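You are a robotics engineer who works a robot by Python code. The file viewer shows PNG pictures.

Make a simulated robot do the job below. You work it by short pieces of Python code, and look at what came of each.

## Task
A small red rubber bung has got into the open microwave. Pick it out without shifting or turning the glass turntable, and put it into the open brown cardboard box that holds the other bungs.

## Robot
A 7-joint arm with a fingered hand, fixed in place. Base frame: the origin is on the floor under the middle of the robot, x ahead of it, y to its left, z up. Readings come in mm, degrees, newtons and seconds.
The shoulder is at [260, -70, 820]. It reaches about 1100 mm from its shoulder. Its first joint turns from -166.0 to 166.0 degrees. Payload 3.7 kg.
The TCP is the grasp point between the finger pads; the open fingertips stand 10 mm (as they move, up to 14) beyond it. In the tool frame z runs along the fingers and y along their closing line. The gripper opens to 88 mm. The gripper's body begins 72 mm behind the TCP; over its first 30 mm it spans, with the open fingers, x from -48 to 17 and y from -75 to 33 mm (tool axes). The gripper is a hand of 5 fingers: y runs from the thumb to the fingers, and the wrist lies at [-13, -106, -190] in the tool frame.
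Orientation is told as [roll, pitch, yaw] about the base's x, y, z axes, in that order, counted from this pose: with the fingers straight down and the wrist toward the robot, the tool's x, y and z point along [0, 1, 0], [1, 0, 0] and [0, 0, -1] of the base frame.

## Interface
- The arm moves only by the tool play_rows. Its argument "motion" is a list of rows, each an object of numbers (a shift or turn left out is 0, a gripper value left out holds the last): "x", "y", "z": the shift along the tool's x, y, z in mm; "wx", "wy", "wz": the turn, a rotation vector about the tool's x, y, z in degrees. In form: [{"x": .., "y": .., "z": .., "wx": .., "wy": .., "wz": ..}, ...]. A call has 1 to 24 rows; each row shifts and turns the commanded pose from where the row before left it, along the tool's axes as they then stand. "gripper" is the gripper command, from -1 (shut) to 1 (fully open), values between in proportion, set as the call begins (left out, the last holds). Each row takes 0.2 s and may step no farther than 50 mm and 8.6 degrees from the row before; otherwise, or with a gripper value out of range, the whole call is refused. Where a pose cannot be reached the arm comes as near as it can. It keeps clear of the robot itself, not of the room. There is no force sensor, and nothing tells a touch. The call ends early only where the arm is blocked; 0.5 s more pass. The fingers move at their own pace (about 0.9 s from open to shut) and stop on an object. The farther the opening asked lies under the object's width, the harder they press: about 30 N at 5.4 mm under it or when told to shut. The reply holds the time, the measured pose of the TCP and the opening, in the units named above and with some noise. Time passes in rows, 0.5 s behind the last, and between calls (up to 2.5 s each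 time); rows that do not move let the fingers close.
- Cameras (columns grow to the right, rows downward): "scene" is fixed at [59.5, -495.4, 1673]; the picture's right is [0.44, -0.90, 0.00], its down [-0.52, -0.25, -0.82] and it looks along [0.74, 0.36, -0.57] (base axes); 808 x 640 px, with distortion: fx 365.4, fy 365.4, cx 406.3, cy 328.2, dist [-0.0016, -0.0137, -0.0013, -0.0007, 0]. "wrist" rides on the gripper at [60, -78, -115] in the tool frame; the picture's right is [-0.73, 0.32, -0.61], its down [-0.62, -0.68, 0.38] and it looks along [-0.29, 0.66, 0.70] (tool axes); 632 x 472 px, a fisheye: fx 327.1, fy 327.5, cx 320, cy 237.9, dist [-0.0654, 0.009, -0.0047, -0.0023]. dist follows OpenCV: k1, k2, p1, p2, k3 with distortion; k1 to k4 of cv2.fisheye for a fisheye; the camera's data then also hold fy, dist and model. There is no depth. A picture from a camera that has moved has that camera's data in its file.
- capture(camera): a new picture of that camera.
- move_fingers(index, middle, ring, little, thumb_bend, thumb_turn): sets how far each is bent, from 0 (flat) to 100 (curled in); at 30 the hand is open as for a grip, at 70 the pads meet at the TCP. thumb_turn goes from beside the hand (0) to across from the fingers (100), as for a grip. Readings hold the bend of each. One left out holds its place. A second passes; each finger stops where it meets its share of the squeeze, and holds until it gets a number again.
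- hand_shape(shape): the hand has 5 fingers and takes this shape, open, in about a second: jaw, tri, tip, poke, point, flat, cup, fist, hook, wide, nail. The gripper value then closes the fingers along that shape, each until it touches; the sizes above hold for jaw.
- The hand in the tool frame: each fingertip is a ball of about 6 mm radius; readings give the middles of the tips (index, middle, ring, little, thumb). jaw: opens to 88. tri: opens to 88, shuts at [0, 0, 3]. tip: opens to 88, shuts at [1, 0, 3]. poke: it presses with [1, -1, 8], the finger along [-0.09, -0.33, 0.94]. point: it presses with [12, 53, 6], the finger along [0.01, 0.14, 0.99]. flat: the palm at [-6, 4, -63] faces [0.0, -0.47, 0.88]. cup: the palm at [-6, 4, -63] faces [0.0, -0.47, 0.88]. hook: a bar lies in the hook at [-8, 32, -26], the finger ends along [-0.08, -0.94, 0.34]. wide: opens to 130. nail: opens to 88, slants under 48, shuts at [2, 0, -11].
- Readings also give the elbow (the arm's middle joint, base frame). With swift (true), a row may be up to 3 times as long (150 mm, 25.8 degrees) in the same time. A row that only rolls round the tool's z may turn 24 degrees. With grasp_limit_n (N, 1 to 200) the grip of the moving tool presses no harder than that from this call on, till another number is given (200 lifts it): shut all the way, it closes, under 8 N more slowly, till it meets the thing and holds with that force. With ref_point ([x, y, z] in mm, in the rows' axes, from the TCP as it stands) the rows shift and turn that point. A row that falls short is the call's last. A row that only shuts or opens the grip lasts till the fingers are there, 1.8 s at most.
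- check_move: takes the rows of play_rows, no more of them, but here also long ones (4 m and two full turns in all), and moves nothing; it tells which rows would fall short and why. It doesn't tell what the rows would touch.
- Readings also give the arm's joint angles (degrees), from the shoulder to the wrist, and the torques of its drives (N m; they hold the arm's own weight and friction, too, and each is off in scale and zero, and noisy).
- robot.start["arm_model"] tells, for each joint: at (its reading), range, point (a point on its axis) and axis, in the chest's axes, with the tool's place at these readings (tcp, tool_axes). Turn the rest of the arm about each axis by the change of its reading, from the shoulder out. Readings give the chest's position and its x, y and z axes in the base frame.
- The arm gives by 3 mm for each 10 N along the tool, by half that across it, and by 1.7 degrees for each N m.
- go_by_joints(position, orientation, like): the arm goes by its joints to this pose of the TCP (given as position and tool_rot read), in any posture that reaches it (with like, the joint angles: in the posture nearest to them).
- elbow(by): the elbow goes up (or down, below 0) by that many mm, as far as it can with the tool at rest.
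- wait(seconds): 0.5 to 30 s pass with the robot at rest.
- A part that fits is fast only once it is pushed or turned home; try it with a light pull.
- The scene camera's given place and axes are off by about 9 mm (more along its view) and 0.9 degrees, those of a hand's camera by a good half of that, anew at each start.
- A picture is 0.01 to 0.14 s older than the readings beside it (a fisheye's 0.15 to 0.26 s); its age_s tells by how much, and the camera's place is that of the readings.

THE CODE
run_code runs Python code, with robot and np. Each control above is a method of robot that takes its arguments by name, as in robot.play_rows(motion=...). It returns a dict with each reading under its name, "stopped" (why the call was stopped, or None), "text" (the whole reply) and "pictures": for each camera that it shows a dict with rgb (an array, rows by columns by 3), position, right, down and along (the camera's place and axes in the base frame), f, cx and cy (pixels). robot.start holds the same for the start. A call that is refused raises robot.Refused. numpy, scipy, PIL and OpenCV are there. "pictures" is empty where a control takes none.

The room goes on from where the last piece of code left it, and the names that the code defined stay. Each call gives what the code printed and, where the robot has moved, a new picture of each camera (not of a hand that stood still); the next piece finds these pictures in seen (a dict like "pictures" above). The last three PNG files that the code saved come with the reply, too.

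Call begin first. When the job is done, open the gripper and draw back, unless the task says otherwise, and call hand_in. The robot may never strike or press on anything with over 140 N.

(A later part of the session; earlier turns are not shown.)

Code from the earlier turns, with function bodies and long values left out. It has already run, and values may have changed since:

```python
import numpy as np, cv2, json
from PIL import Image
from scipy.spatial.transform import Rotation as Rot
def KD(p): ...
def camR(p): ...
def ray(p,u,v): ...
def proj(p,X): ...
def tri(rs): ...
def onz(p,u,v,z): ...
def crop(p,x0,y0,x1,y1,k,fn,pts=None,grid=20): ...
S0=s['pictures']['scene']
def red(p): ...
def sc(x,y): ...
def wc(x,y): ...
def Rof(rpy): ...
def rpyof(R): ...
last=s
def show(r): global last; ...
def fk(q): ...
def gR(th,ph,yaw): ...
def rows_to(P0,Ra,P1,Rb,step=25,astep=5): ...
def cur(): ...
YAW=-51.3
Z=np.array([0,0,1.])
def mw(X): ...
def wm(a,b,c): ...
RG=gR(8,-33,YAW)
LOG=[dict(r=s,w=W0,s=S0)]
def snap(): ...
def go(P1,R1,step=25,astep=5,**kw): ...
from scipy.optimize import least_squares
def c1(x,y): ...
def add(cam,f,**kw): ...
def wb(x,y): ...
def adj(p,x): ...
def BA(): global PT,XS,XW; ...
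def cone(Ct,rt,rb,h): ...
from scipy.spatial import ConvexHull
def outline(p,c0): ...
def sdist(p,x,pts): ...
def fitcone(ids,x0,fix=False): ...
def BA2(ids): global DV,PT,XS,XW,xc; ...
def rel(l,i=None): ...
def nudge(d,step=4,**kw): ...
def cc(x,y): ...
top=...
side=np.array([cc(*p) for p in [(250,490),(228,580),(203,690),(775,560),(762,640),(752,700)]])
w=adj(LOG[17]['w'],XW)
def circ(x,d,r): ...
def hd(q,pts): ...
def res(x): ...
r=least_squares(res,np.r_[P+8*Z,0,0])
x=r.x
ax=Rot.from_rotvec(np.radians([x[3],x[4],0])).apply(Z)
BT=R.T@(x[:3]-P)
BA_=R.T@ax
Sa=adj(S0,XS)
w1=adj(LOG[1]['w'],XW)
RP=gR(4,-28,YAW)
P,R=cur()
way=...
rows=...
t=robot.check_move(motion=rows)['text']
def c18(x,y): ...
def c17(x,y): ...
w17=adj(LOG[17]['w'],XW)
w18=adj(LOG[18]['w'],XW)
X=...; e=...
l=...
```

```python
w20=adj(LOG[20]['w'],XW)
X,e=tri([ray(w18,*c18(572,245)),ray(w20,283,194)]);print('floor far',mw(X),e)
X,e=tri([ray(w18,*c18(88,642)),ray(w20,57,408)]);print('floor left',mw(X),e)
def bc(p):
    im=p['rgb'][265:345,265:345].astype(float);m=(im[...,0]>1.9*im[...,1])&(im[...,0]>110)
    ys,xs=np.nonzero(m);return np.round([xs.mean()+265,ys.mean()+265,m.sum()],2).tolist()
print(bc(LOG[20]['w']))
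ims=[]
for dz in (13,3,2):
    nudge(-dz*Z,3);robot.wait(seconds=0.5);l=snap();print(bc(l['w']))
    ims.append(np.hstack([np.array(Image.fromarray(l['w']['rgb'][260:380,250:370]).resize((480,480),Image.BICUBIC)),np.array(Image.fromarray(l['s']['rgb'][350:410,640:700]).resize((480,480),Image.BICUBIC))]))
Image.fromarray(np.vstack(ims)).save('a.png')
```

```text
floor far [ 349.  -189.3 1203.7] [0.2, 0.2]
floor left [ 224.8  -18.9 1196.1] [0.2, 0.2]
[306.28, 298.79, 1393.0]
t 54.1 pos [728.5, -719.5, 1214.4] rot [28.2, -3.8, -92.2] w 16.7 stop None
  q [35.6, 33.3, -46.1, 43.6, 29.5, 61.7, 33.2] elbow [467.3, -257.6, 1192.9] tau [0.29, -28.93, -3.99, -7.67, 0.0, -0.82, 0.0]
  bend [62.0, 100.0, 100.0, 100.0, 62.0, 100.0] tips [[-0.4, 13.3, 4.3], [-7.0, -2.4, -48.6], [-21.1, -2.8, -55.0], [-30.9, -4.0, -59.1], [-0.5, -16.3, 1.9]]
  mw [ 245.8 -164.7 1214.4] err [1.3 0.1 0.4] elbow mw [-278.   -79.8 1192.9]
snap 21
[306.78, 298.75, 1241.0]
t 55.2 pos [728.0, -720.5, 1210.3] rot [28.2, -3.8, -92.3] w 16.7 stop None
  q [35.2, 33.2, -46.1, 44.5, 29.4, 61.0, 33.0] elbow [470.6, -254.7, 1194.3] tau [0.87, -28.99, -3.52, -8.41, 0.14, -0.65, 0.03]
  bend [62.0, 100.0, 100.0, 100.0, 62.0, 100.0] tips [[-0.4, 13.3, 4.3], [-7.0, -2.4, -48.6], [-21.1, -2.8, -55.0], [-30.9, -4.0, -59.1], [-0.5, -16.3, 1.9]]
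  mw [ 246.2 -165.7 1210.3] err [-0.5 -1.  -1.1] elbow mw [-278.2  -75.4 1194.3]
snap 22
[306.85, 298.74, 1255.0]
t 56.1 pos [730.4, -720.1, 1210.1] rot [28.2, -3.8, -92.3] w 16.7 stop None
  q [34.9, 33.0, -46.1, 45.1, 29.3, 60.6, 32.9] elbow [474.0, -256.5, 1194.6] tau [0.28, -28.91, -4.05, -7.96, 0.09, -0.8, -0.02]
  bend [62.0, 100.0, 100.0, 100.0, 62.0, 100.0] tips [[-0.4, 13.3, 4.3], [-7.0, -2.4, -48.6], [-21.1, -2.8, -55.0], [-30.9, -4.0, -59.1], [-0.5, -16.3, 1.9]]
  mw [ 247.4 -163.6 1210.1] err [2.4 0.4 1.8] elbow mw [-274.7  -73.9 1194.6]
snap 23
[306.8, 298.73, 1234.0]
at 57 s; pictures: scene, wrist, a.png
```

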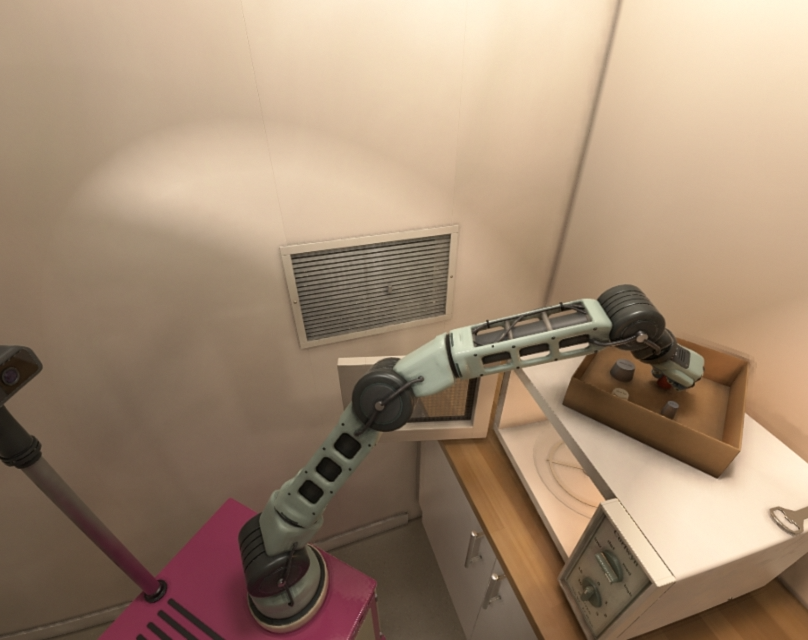

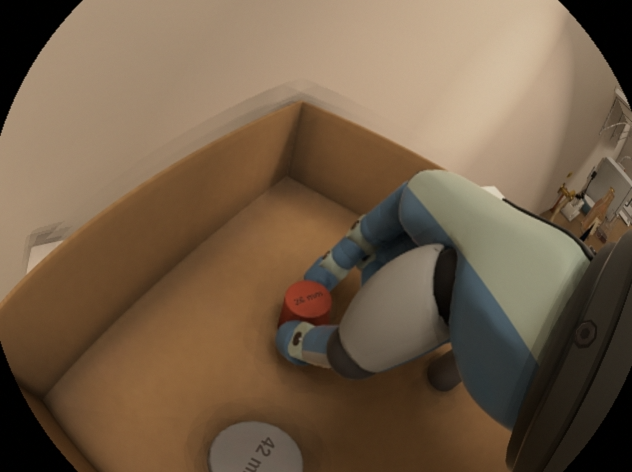

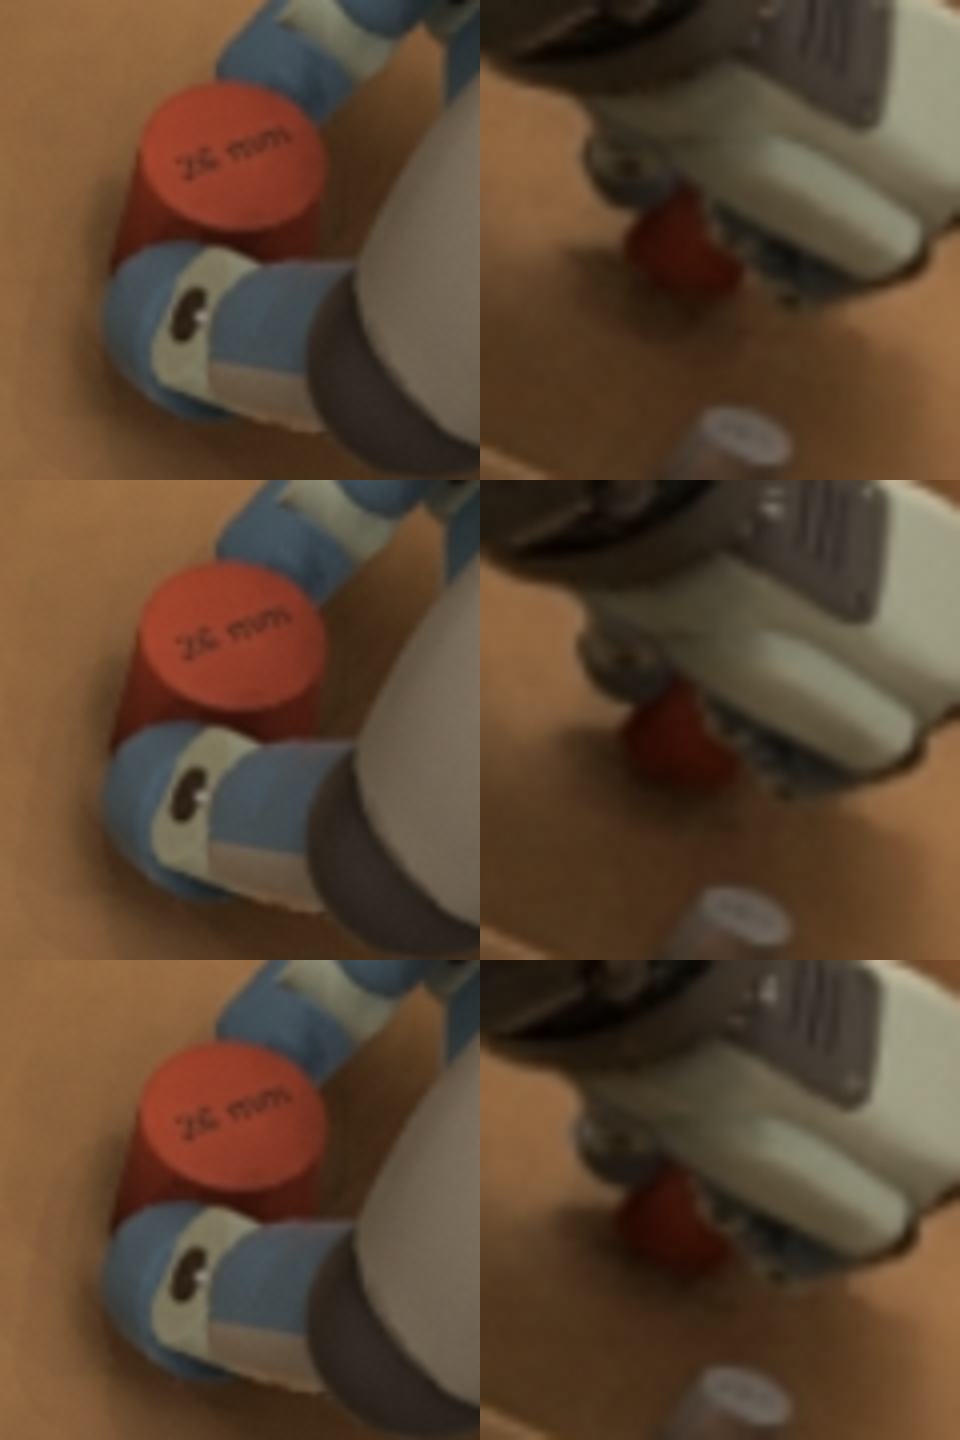

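```python
show(robot.wait(seconds=0.5))
nudge(-2.5*Z,1.5);show(robot.wait(seconds=0.5));l=snap();print(bc(l['w']))
ims=[]
for k in LOG[-2:]:
    ims.append(np.hstack([np.array(Image.fromarray(k['w']['rgb'][260:380,250:370]).resize((480,480),Image.BICUBIC)),np.array(Image.fromarray(k['s']['rgb'][350:410,640:700]).resize((480,480),Image.BICUBIC))]))
Image.fromarray(np.vstack(ims)).save('a.png')
```

```text
t 57.1 pos [730.4, -720.1, 1210.1] rot [28.2, -3.8, -92.3] w 16.7 stop None
  q [34.9, 33.0, -46.1, 45.1, 29.3, 60.6, 32.9] elbow [474.0, -256.5, 1194.6] tau [0.44, -28.57, -3.68, -8.04, 0.06, -0.73, 0.02]
  bend [62.0, 100.0, 100.0, 100.0, 62.0, 100.0] tips [[-0.4, 13.3, 4.3], [-7.0, -2.4, -48.6], [-21.1, -2.8, -55.0], [-30.9, -4.0, -59.1], [-0.5, -16.3, 1.9]]
t 58.0 pos [727.4, -721.4, 1207.2] rot [28.2, -3.8, -92.3] w 17.6 stop None
  q [34.8, 32.9, -46.1, 45.7, 29.2, 60.2, 32.7] elbow [469.0, -251.2, 1196.6] tau [0.58, -27.12, -3.36, -8.0, 0.16, -0.57, 0.01]
  bend [62.0, 100.0, 100.0, 100.0, 60.0, 100.0] tips [[-0.4, 13.3, 4.3], [-7.0, -2.4, -48.6], [-21.1, -2.8, -55.0], [-30.9, -4.0, -59.1], [1.0, -16.1, 1.4]]
  mw [ 246.6 -166.8 1207.2] err [-3.  -1.3 -0.4] elbow mw [-282.   -74.5 1196.6]
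t 58.5 pos [727.5, -721.4, 1207.2] rot [28.2, -3.8, -92.3] w 17.7 stop None
  q [34.8, 32.9, -46.1, 45.7, 29.2, 60.2, 32.8] elbow [469.0, -251.2, 1196.6] tau [0.24, -27.28, -3.45, -7.83, 0.14, -0.52, 0.0]
  bend [62.0, 100.0, 100.0, 100.0, 60.0, 100.0] tips [[-0.4, 13.3, 4.3], [-7.0, -2.4, -48.6], [-21.1, -2.8, -55.0], [-30.9, -4.0, -59.1], [1.0, -16.1, 1.4]]
snap 24
[307.48, 297.61, 1332.0]
at 58 s; pictures: scene, wrist, a.png
```

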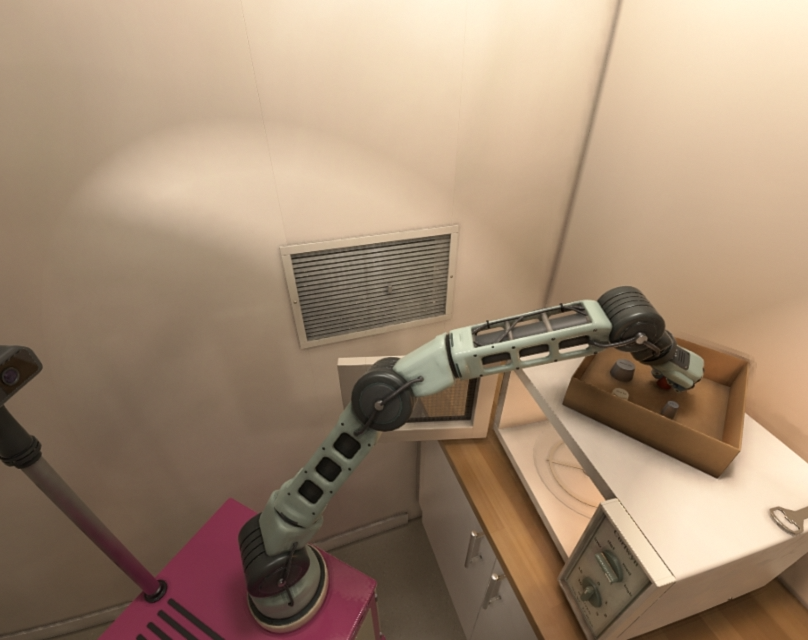

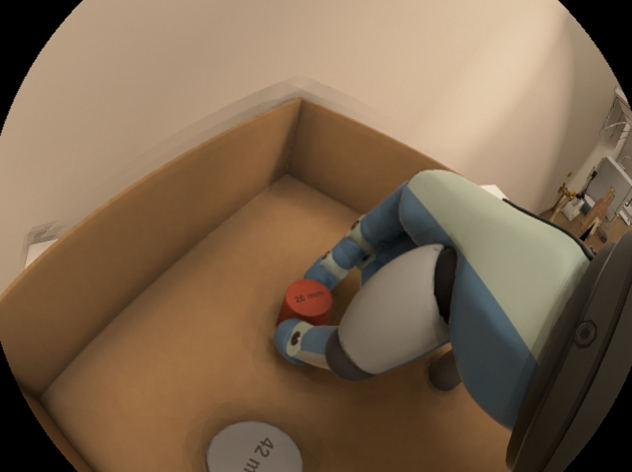

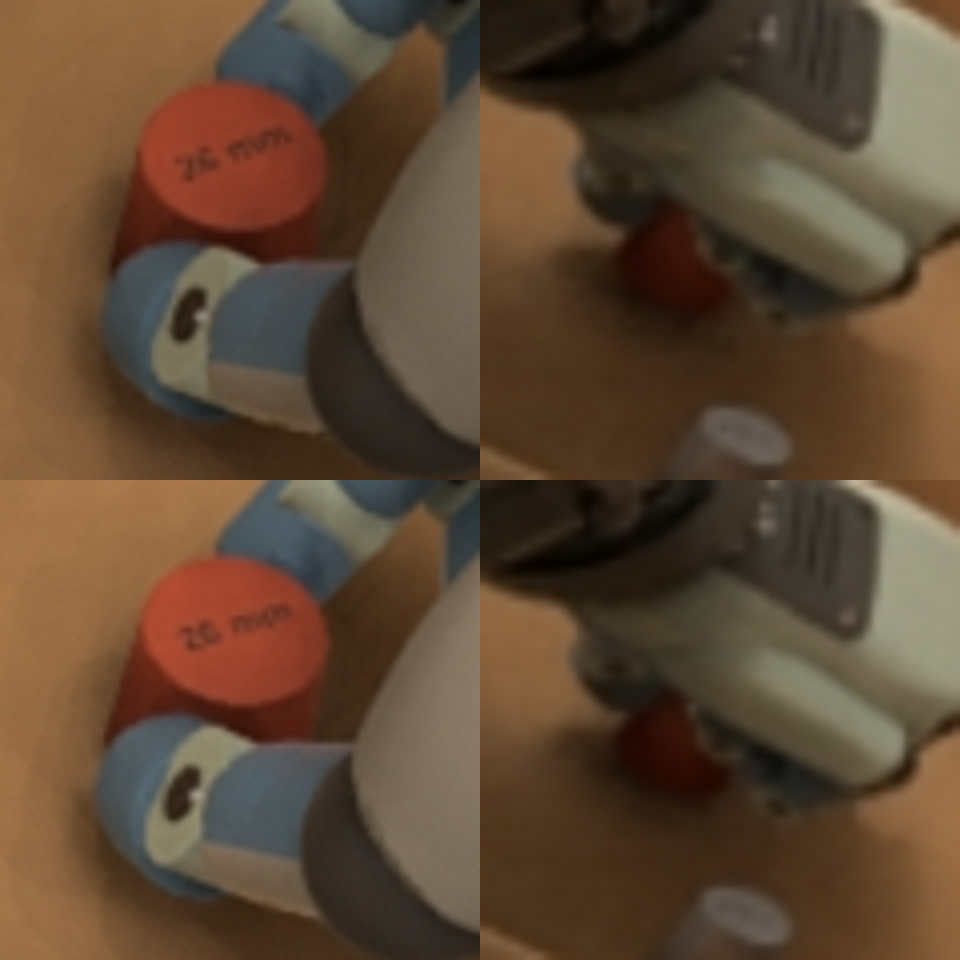

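```python
show(robot.play_rows(motion=[{},{}],gripper=-0.35))
show(robot.play_rows(motion=[{},{}],gripper=-0.03));l=snap()
crop(l['w'],220,220,400,410,5,'a.png')
```

```text
t 60.0 pos [727.7, -721.4, 1206.8] rot [28.2, -3.8, -92.3] w 26.6 stop None
  q [34.8, 32.9, -46.1, 45.8, 29.2, 60.1, 32.8] elbow [469.0, -251.2, 1196.6] tau [0.46, -28.68, -3.74, -8.29, 0.09, -0.74, 0.02]
  bend [56.0, 94.0, 96.0, 97.0, 59.0, 100.0] tips [[-0.1, 21.6, 4.0], [-6.8, -3.4, -41.7], [-20.9, -5.5, -47.1], [-30.9, -5.6, -53.8], [0.1, -20.9, 3.4]]
t 65.3 pos [727.7, -721.4, 1206.8] rot [28.2, -3.8, -92.3] w 38.6 stop None
  q [34.8, 32.9, -46.1, 45.8, 29.2, 60.1, 32.8] elbow [469.0, -251.2, 1196.6] tau [0.53, -28.38, -3.86, -7.99, 0.1, -0.73, 0.04]
  bend [50.0, 93.0, 95.0, 96.0, 52.0, 100.0] tips [[0.2, 26.8, 3.7], [-7.1, -3.5, -39.9], [-20.9, -5.5, -47.1], [-29.9, -7.6, -52.0], [-0.4, -26.9, 3.0]]
snap 25
at 65 s; pictures: scene, wrist, a.png
```

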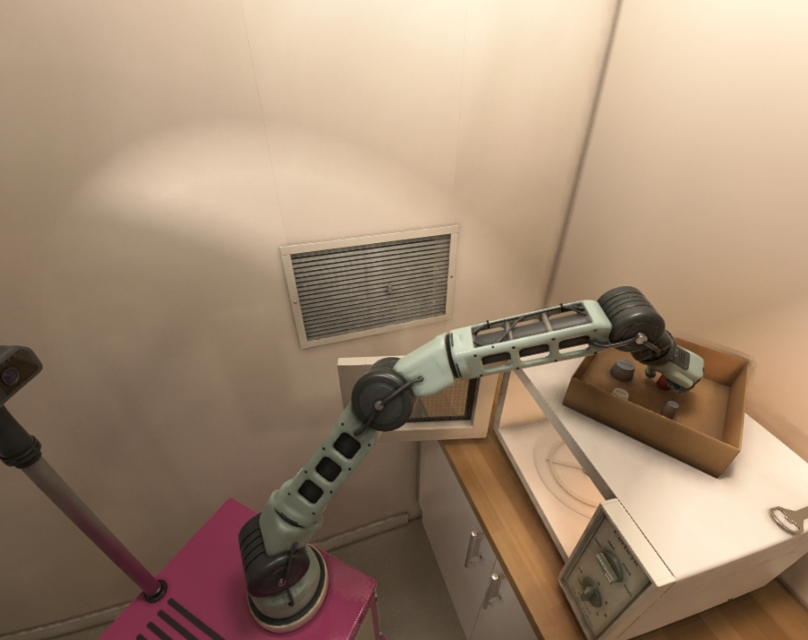

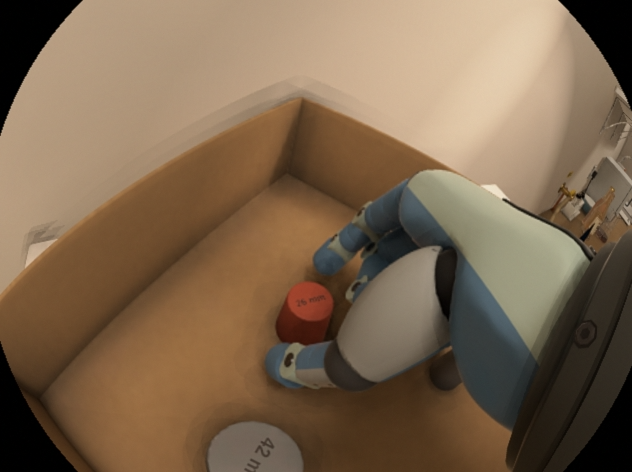

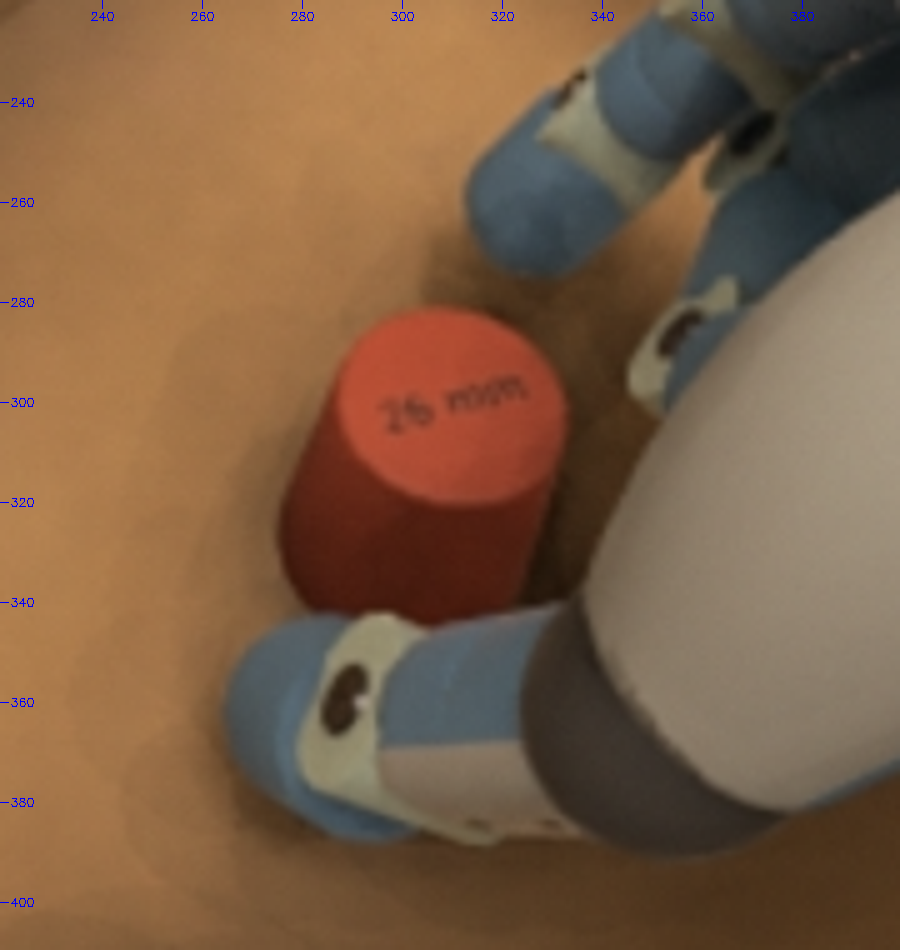

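```python
P,R=cur()
go(wm(240,-172,1240),R,6)
go(wm(200,-168,1268),RP,12)
go(wm(140,-168,1300),RP,15);l=snap()
go(wm(-20,-168,1340),RP,20)
go(wm(-100,-168,1340),RG,20)
show(robot.play_rows(motion=[{}],gripper=1,grasp_limit_n=200));show(robot.wait(seconds=1));l=snap()
Image.fromarray(np.hstack([S0['rgb'][300:640,320:808],l['s']['rgb'][300:640,320:808]])).resize((1952,680),Image.BICUBIC).save('a.png')
d=np.abs(S0['rgb'].astype(int)-l['s']['rgb'].astype(int)).max(2)
Image.fromarray(np.clip(d[300:640,320:808]*5,0,255).astype(np.uint8)).resize((976,680)).save('b.png')
```

```text
t 66.8 pos [719.5, -718.5, 1239.9] rot [28.2, -3.8, -92.3] w 38.6 stop None
  q [38.6, 34.1, -45.4, 37.6, 30.1, 66.2, 34.0] elbow [465.2, -273.9, 1189.7] tau [0.49, -28.43, -3.17, -7.35, 0.15, -0.67, -0.02]
  bend [50.0, 93.0, 95.0, 96.0, 52.0, 100.0] tips [[0.2, 26.8, 3.7], [-7.1, -3.5, -39.9], [-20.9, -5.5, -47.1], [-29.9, -7.6, -52.0], [-0.4, -26.9, 3.0]]
  mw [ 239.4 -171.1 1239.9] err [ 0.3  1.  -0.1] elbow mw [-266.6  -91.6 1189.7]
t 68.9 pos [697.1, -685.1, 1269.3] rot [27.9, -4.2, -92.1] w 38.6 stop None
  q [34.7, 28.8, -46.6, 42.6, 27.1, 66.3, 33.1] elbow [448.1, -236.0, 1214.7] tau [0.81, -25.49, -3.07, -7.39, 0.14, -0.79, -0.01]
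  bend [50.0, 93.0, 95.0, 96.0, 52.0, 100.0] tips [[0.2, 26.8, 3.7], [-7.1, -3.5, -39.9], [-20.9, -5.5, -47.1], [-29.9, -7.6, -52.0], [-0.4, -26.9, 3.0]]
  mw [ 199.3 -167.7 1269.3] err [-0.2  0.7  1.3] elbow mw [-306.9  -81.3 1214.7]
t 70.4 pos [658.5, -639.8, 1299.5] rot [27.9, -4.2, -92.1] w 38.6 stop None
  q [28.4, 21.0, -48.7, 50.1, 21.9, 66.1, 32.8] elbow [414.5, -187.5, 1245.7] tau [1.12, -21.47, -2.74, -8.4, 0.16, -0.67, -0.01]
  bend [50.0, 93.0, 95.0, 96.0, 52.0, 100.0] tips [[0.2, 26.8, 3.7], [-7.1, -3.5, -39.9], [-20.9, -5.5, -47.1], [-29.9, -7.6, -52.0], [-0.4, -26.9, 3.0]]
  mw [ 139.8 -169.5 1299.5] err [-1.3 -0.8 -0.5] elbow mw [-365.8  -77.2 1245.7]
snap 26
t 73.2 pos [560.3, -512.9, 1339.4] rot [28.0, -4.1, -91.5] w 38.6 stop None
  q [6.4, -4.2, -46.3, 68.8, -9.6, 65.6, 46.1] elbow [252.9, -99.8, 1286.6] tau [0.28, -6.98, 0.39, -8.53, -0.1, -0.79, 0.04]
  bend [50.0, 93.0, 95.0, 96.0, 52.0, 100.0] tips [[0.2, 26.8, 3.7], [-7.1, -3.5, -39.9], [-20.9, -5.5, -47.1], [-29.9, -7.6, -52.0], [-0.4, -26.9, 3.0]]
  mw [ -20.6 -166.8 1339.4] err [ 0.5  1.2 -0.6] elbow mw [-535.2 -148.4 1286.6]
t 74.5 pos [509.2, -452.4, 1340.6] rot [32.9, -7.7, -93.6] w 39.1 stop None
  q [7.4, -19.4, -30.8, 82.4, -29.3, 62.8, 62.3] elbow [134.4, -75.7, 1269.8] tau [0.12, 0.45, 2.11, -8.7, -0.16, -0.65, -0.02]
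  bend [50.0, 93.0, 95.0, 96.0, 52.0, 100.0] tips [[0.2, 26.8, 3.7], [-7.1, -3.5, -39.9], [-20.9, -5.5, -47.1], [-29.9, -7.6, -52.0], [-0.4, -26.9, 3.0]]
  mw [ -99.8 -168.9 1340.6] err [-0.6 -0.7  0.6] elbow mw [-628.1 -225.9 1269.8]
t 79.6 pos [509.2, -452.6, 1340.7] rot [32.9, -7.7, -93.6] w 82.9 stop None
  q [7.4, -19.4, -30.9, 82.3, -29.1, 62.9, 62.2] elbow [134.4, -75.7, 1269.8] tau [0.51, 0.14, 1.94, -8.33, -0.22, -0.74, 0.04]
  bend [30.0, 93.0, 95.0, 96.0, 34.0, 98.0] tips [[-0.5, 49.6, 1.7], [-7.1, -3.5, -39.9], [-20.9, -5.5, -47.1], [-29.9, -7.6, -52.0], [0.1, -49.3, 1.5]]
t 80.6 pos [509.2, -452.6, 1340.7] rot [32.9, -7.7, -93.6] w 82.9 stop None
  q [7.4, -19.4, -30.9, 82.3, -29.1, 62.9, 62.2] elbow [134.4, -75.7, 1269.8] tau [0.46, 0.2, 2.03, -8.28, -0.19, -0.74, 0.02]
  bend [30.0, 93.0, 95.0, 96.0, 34.0, 98.0] tips [[-0.5, 49.6, 1.7], [-7.1, -3.5, -39.9], [-20.9, -5.5, -47.1], [-29.9, -7.6, -52.0], [-0.2, -51.4, 0.9]]
snap 27
at 81 s; pictures: scene, wrist, a.png, b.png
```

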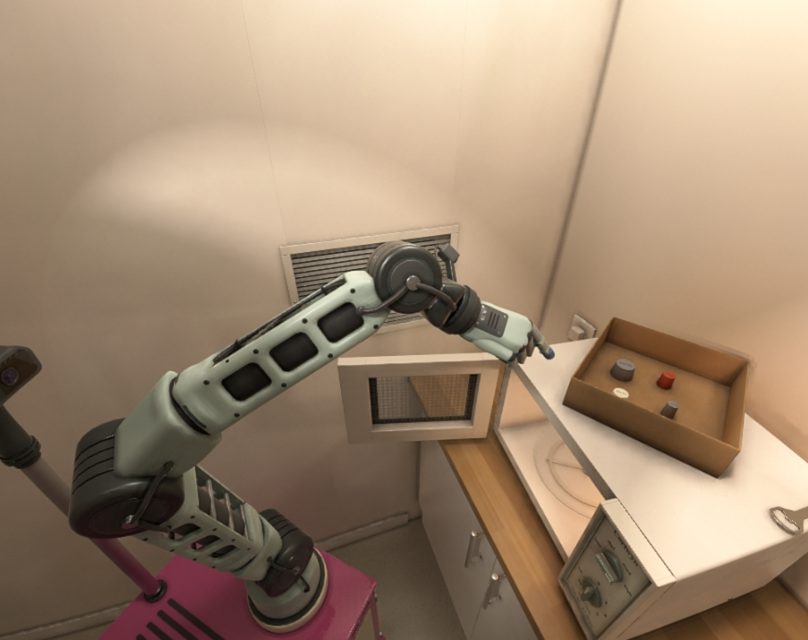

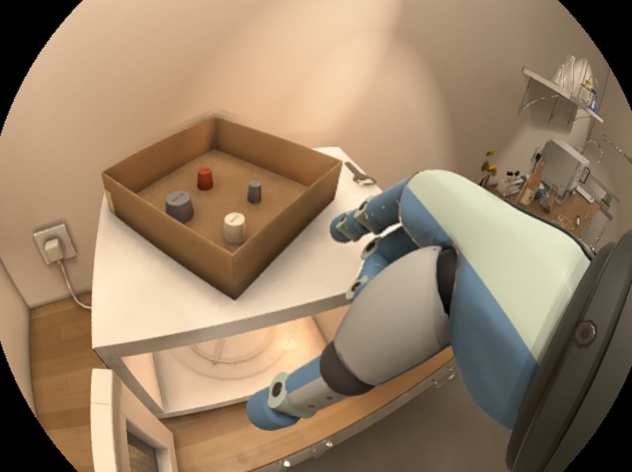

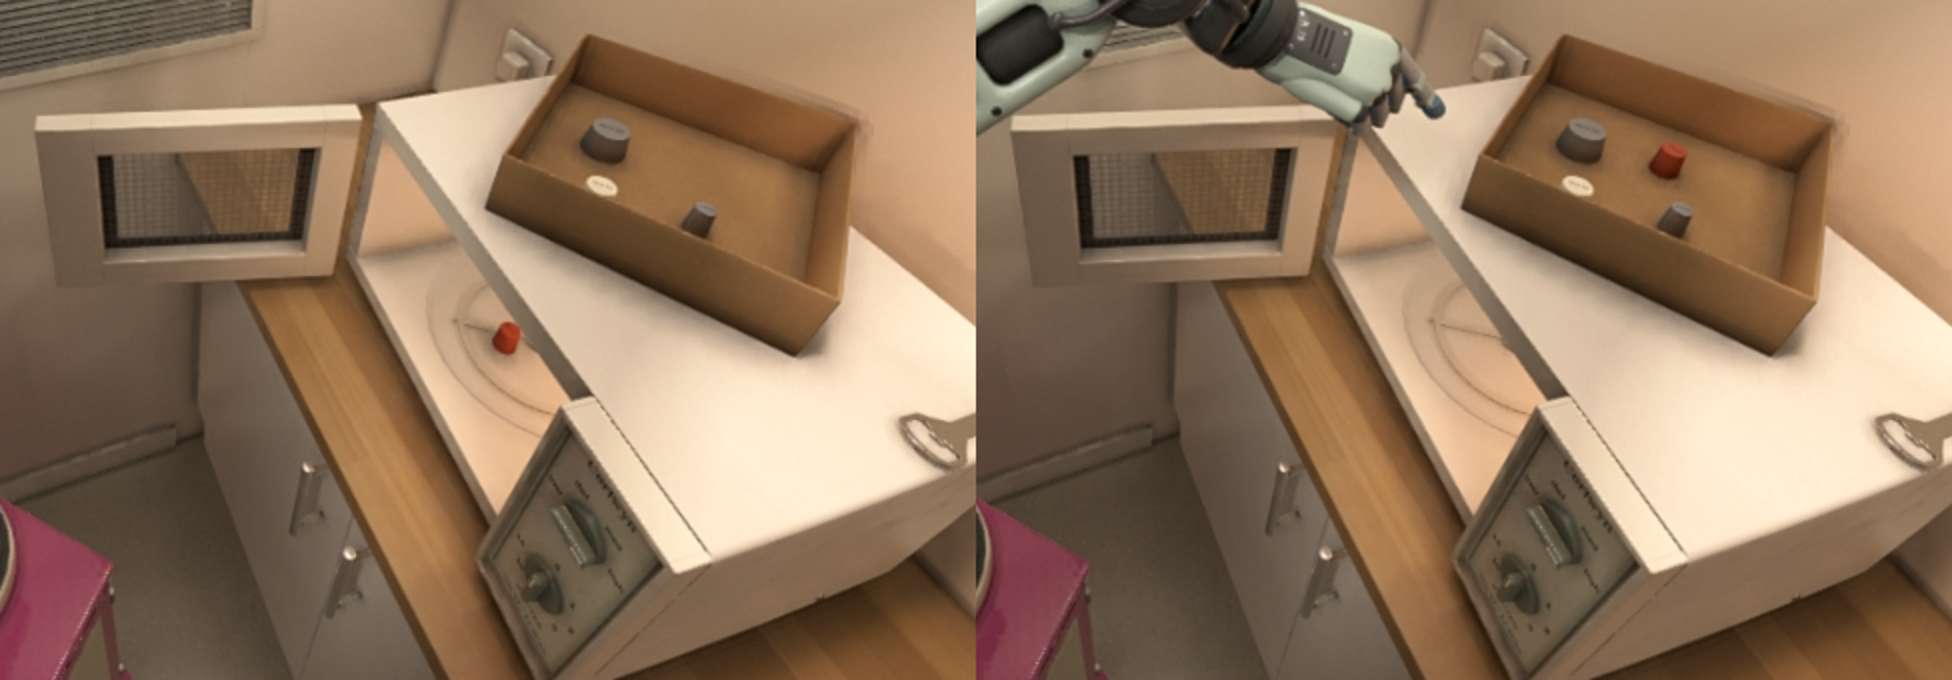

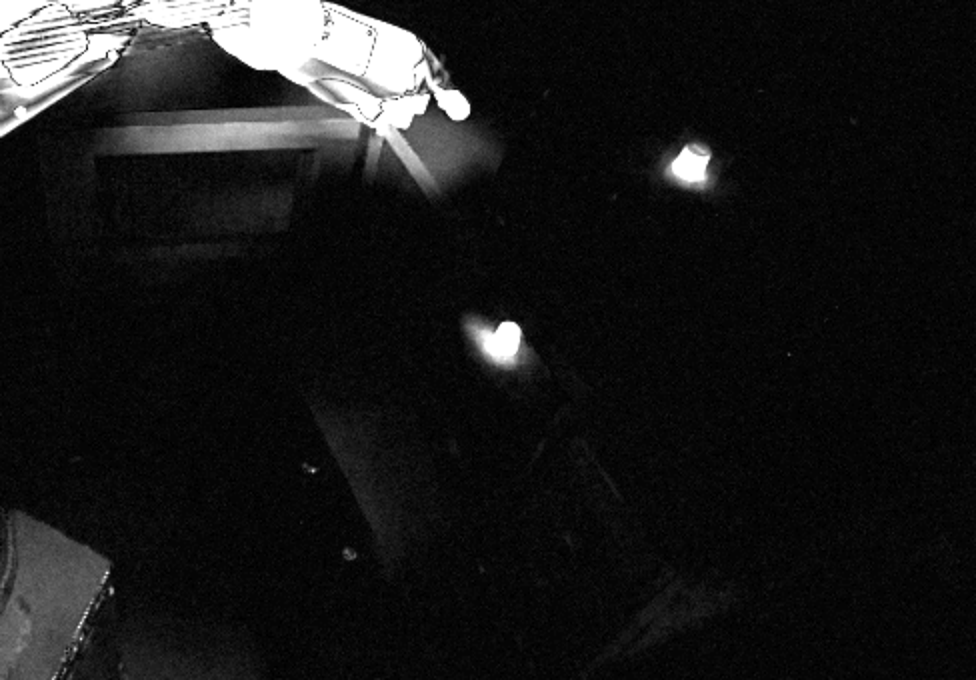

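Request:
hand_in()

```text
Handed in.
```

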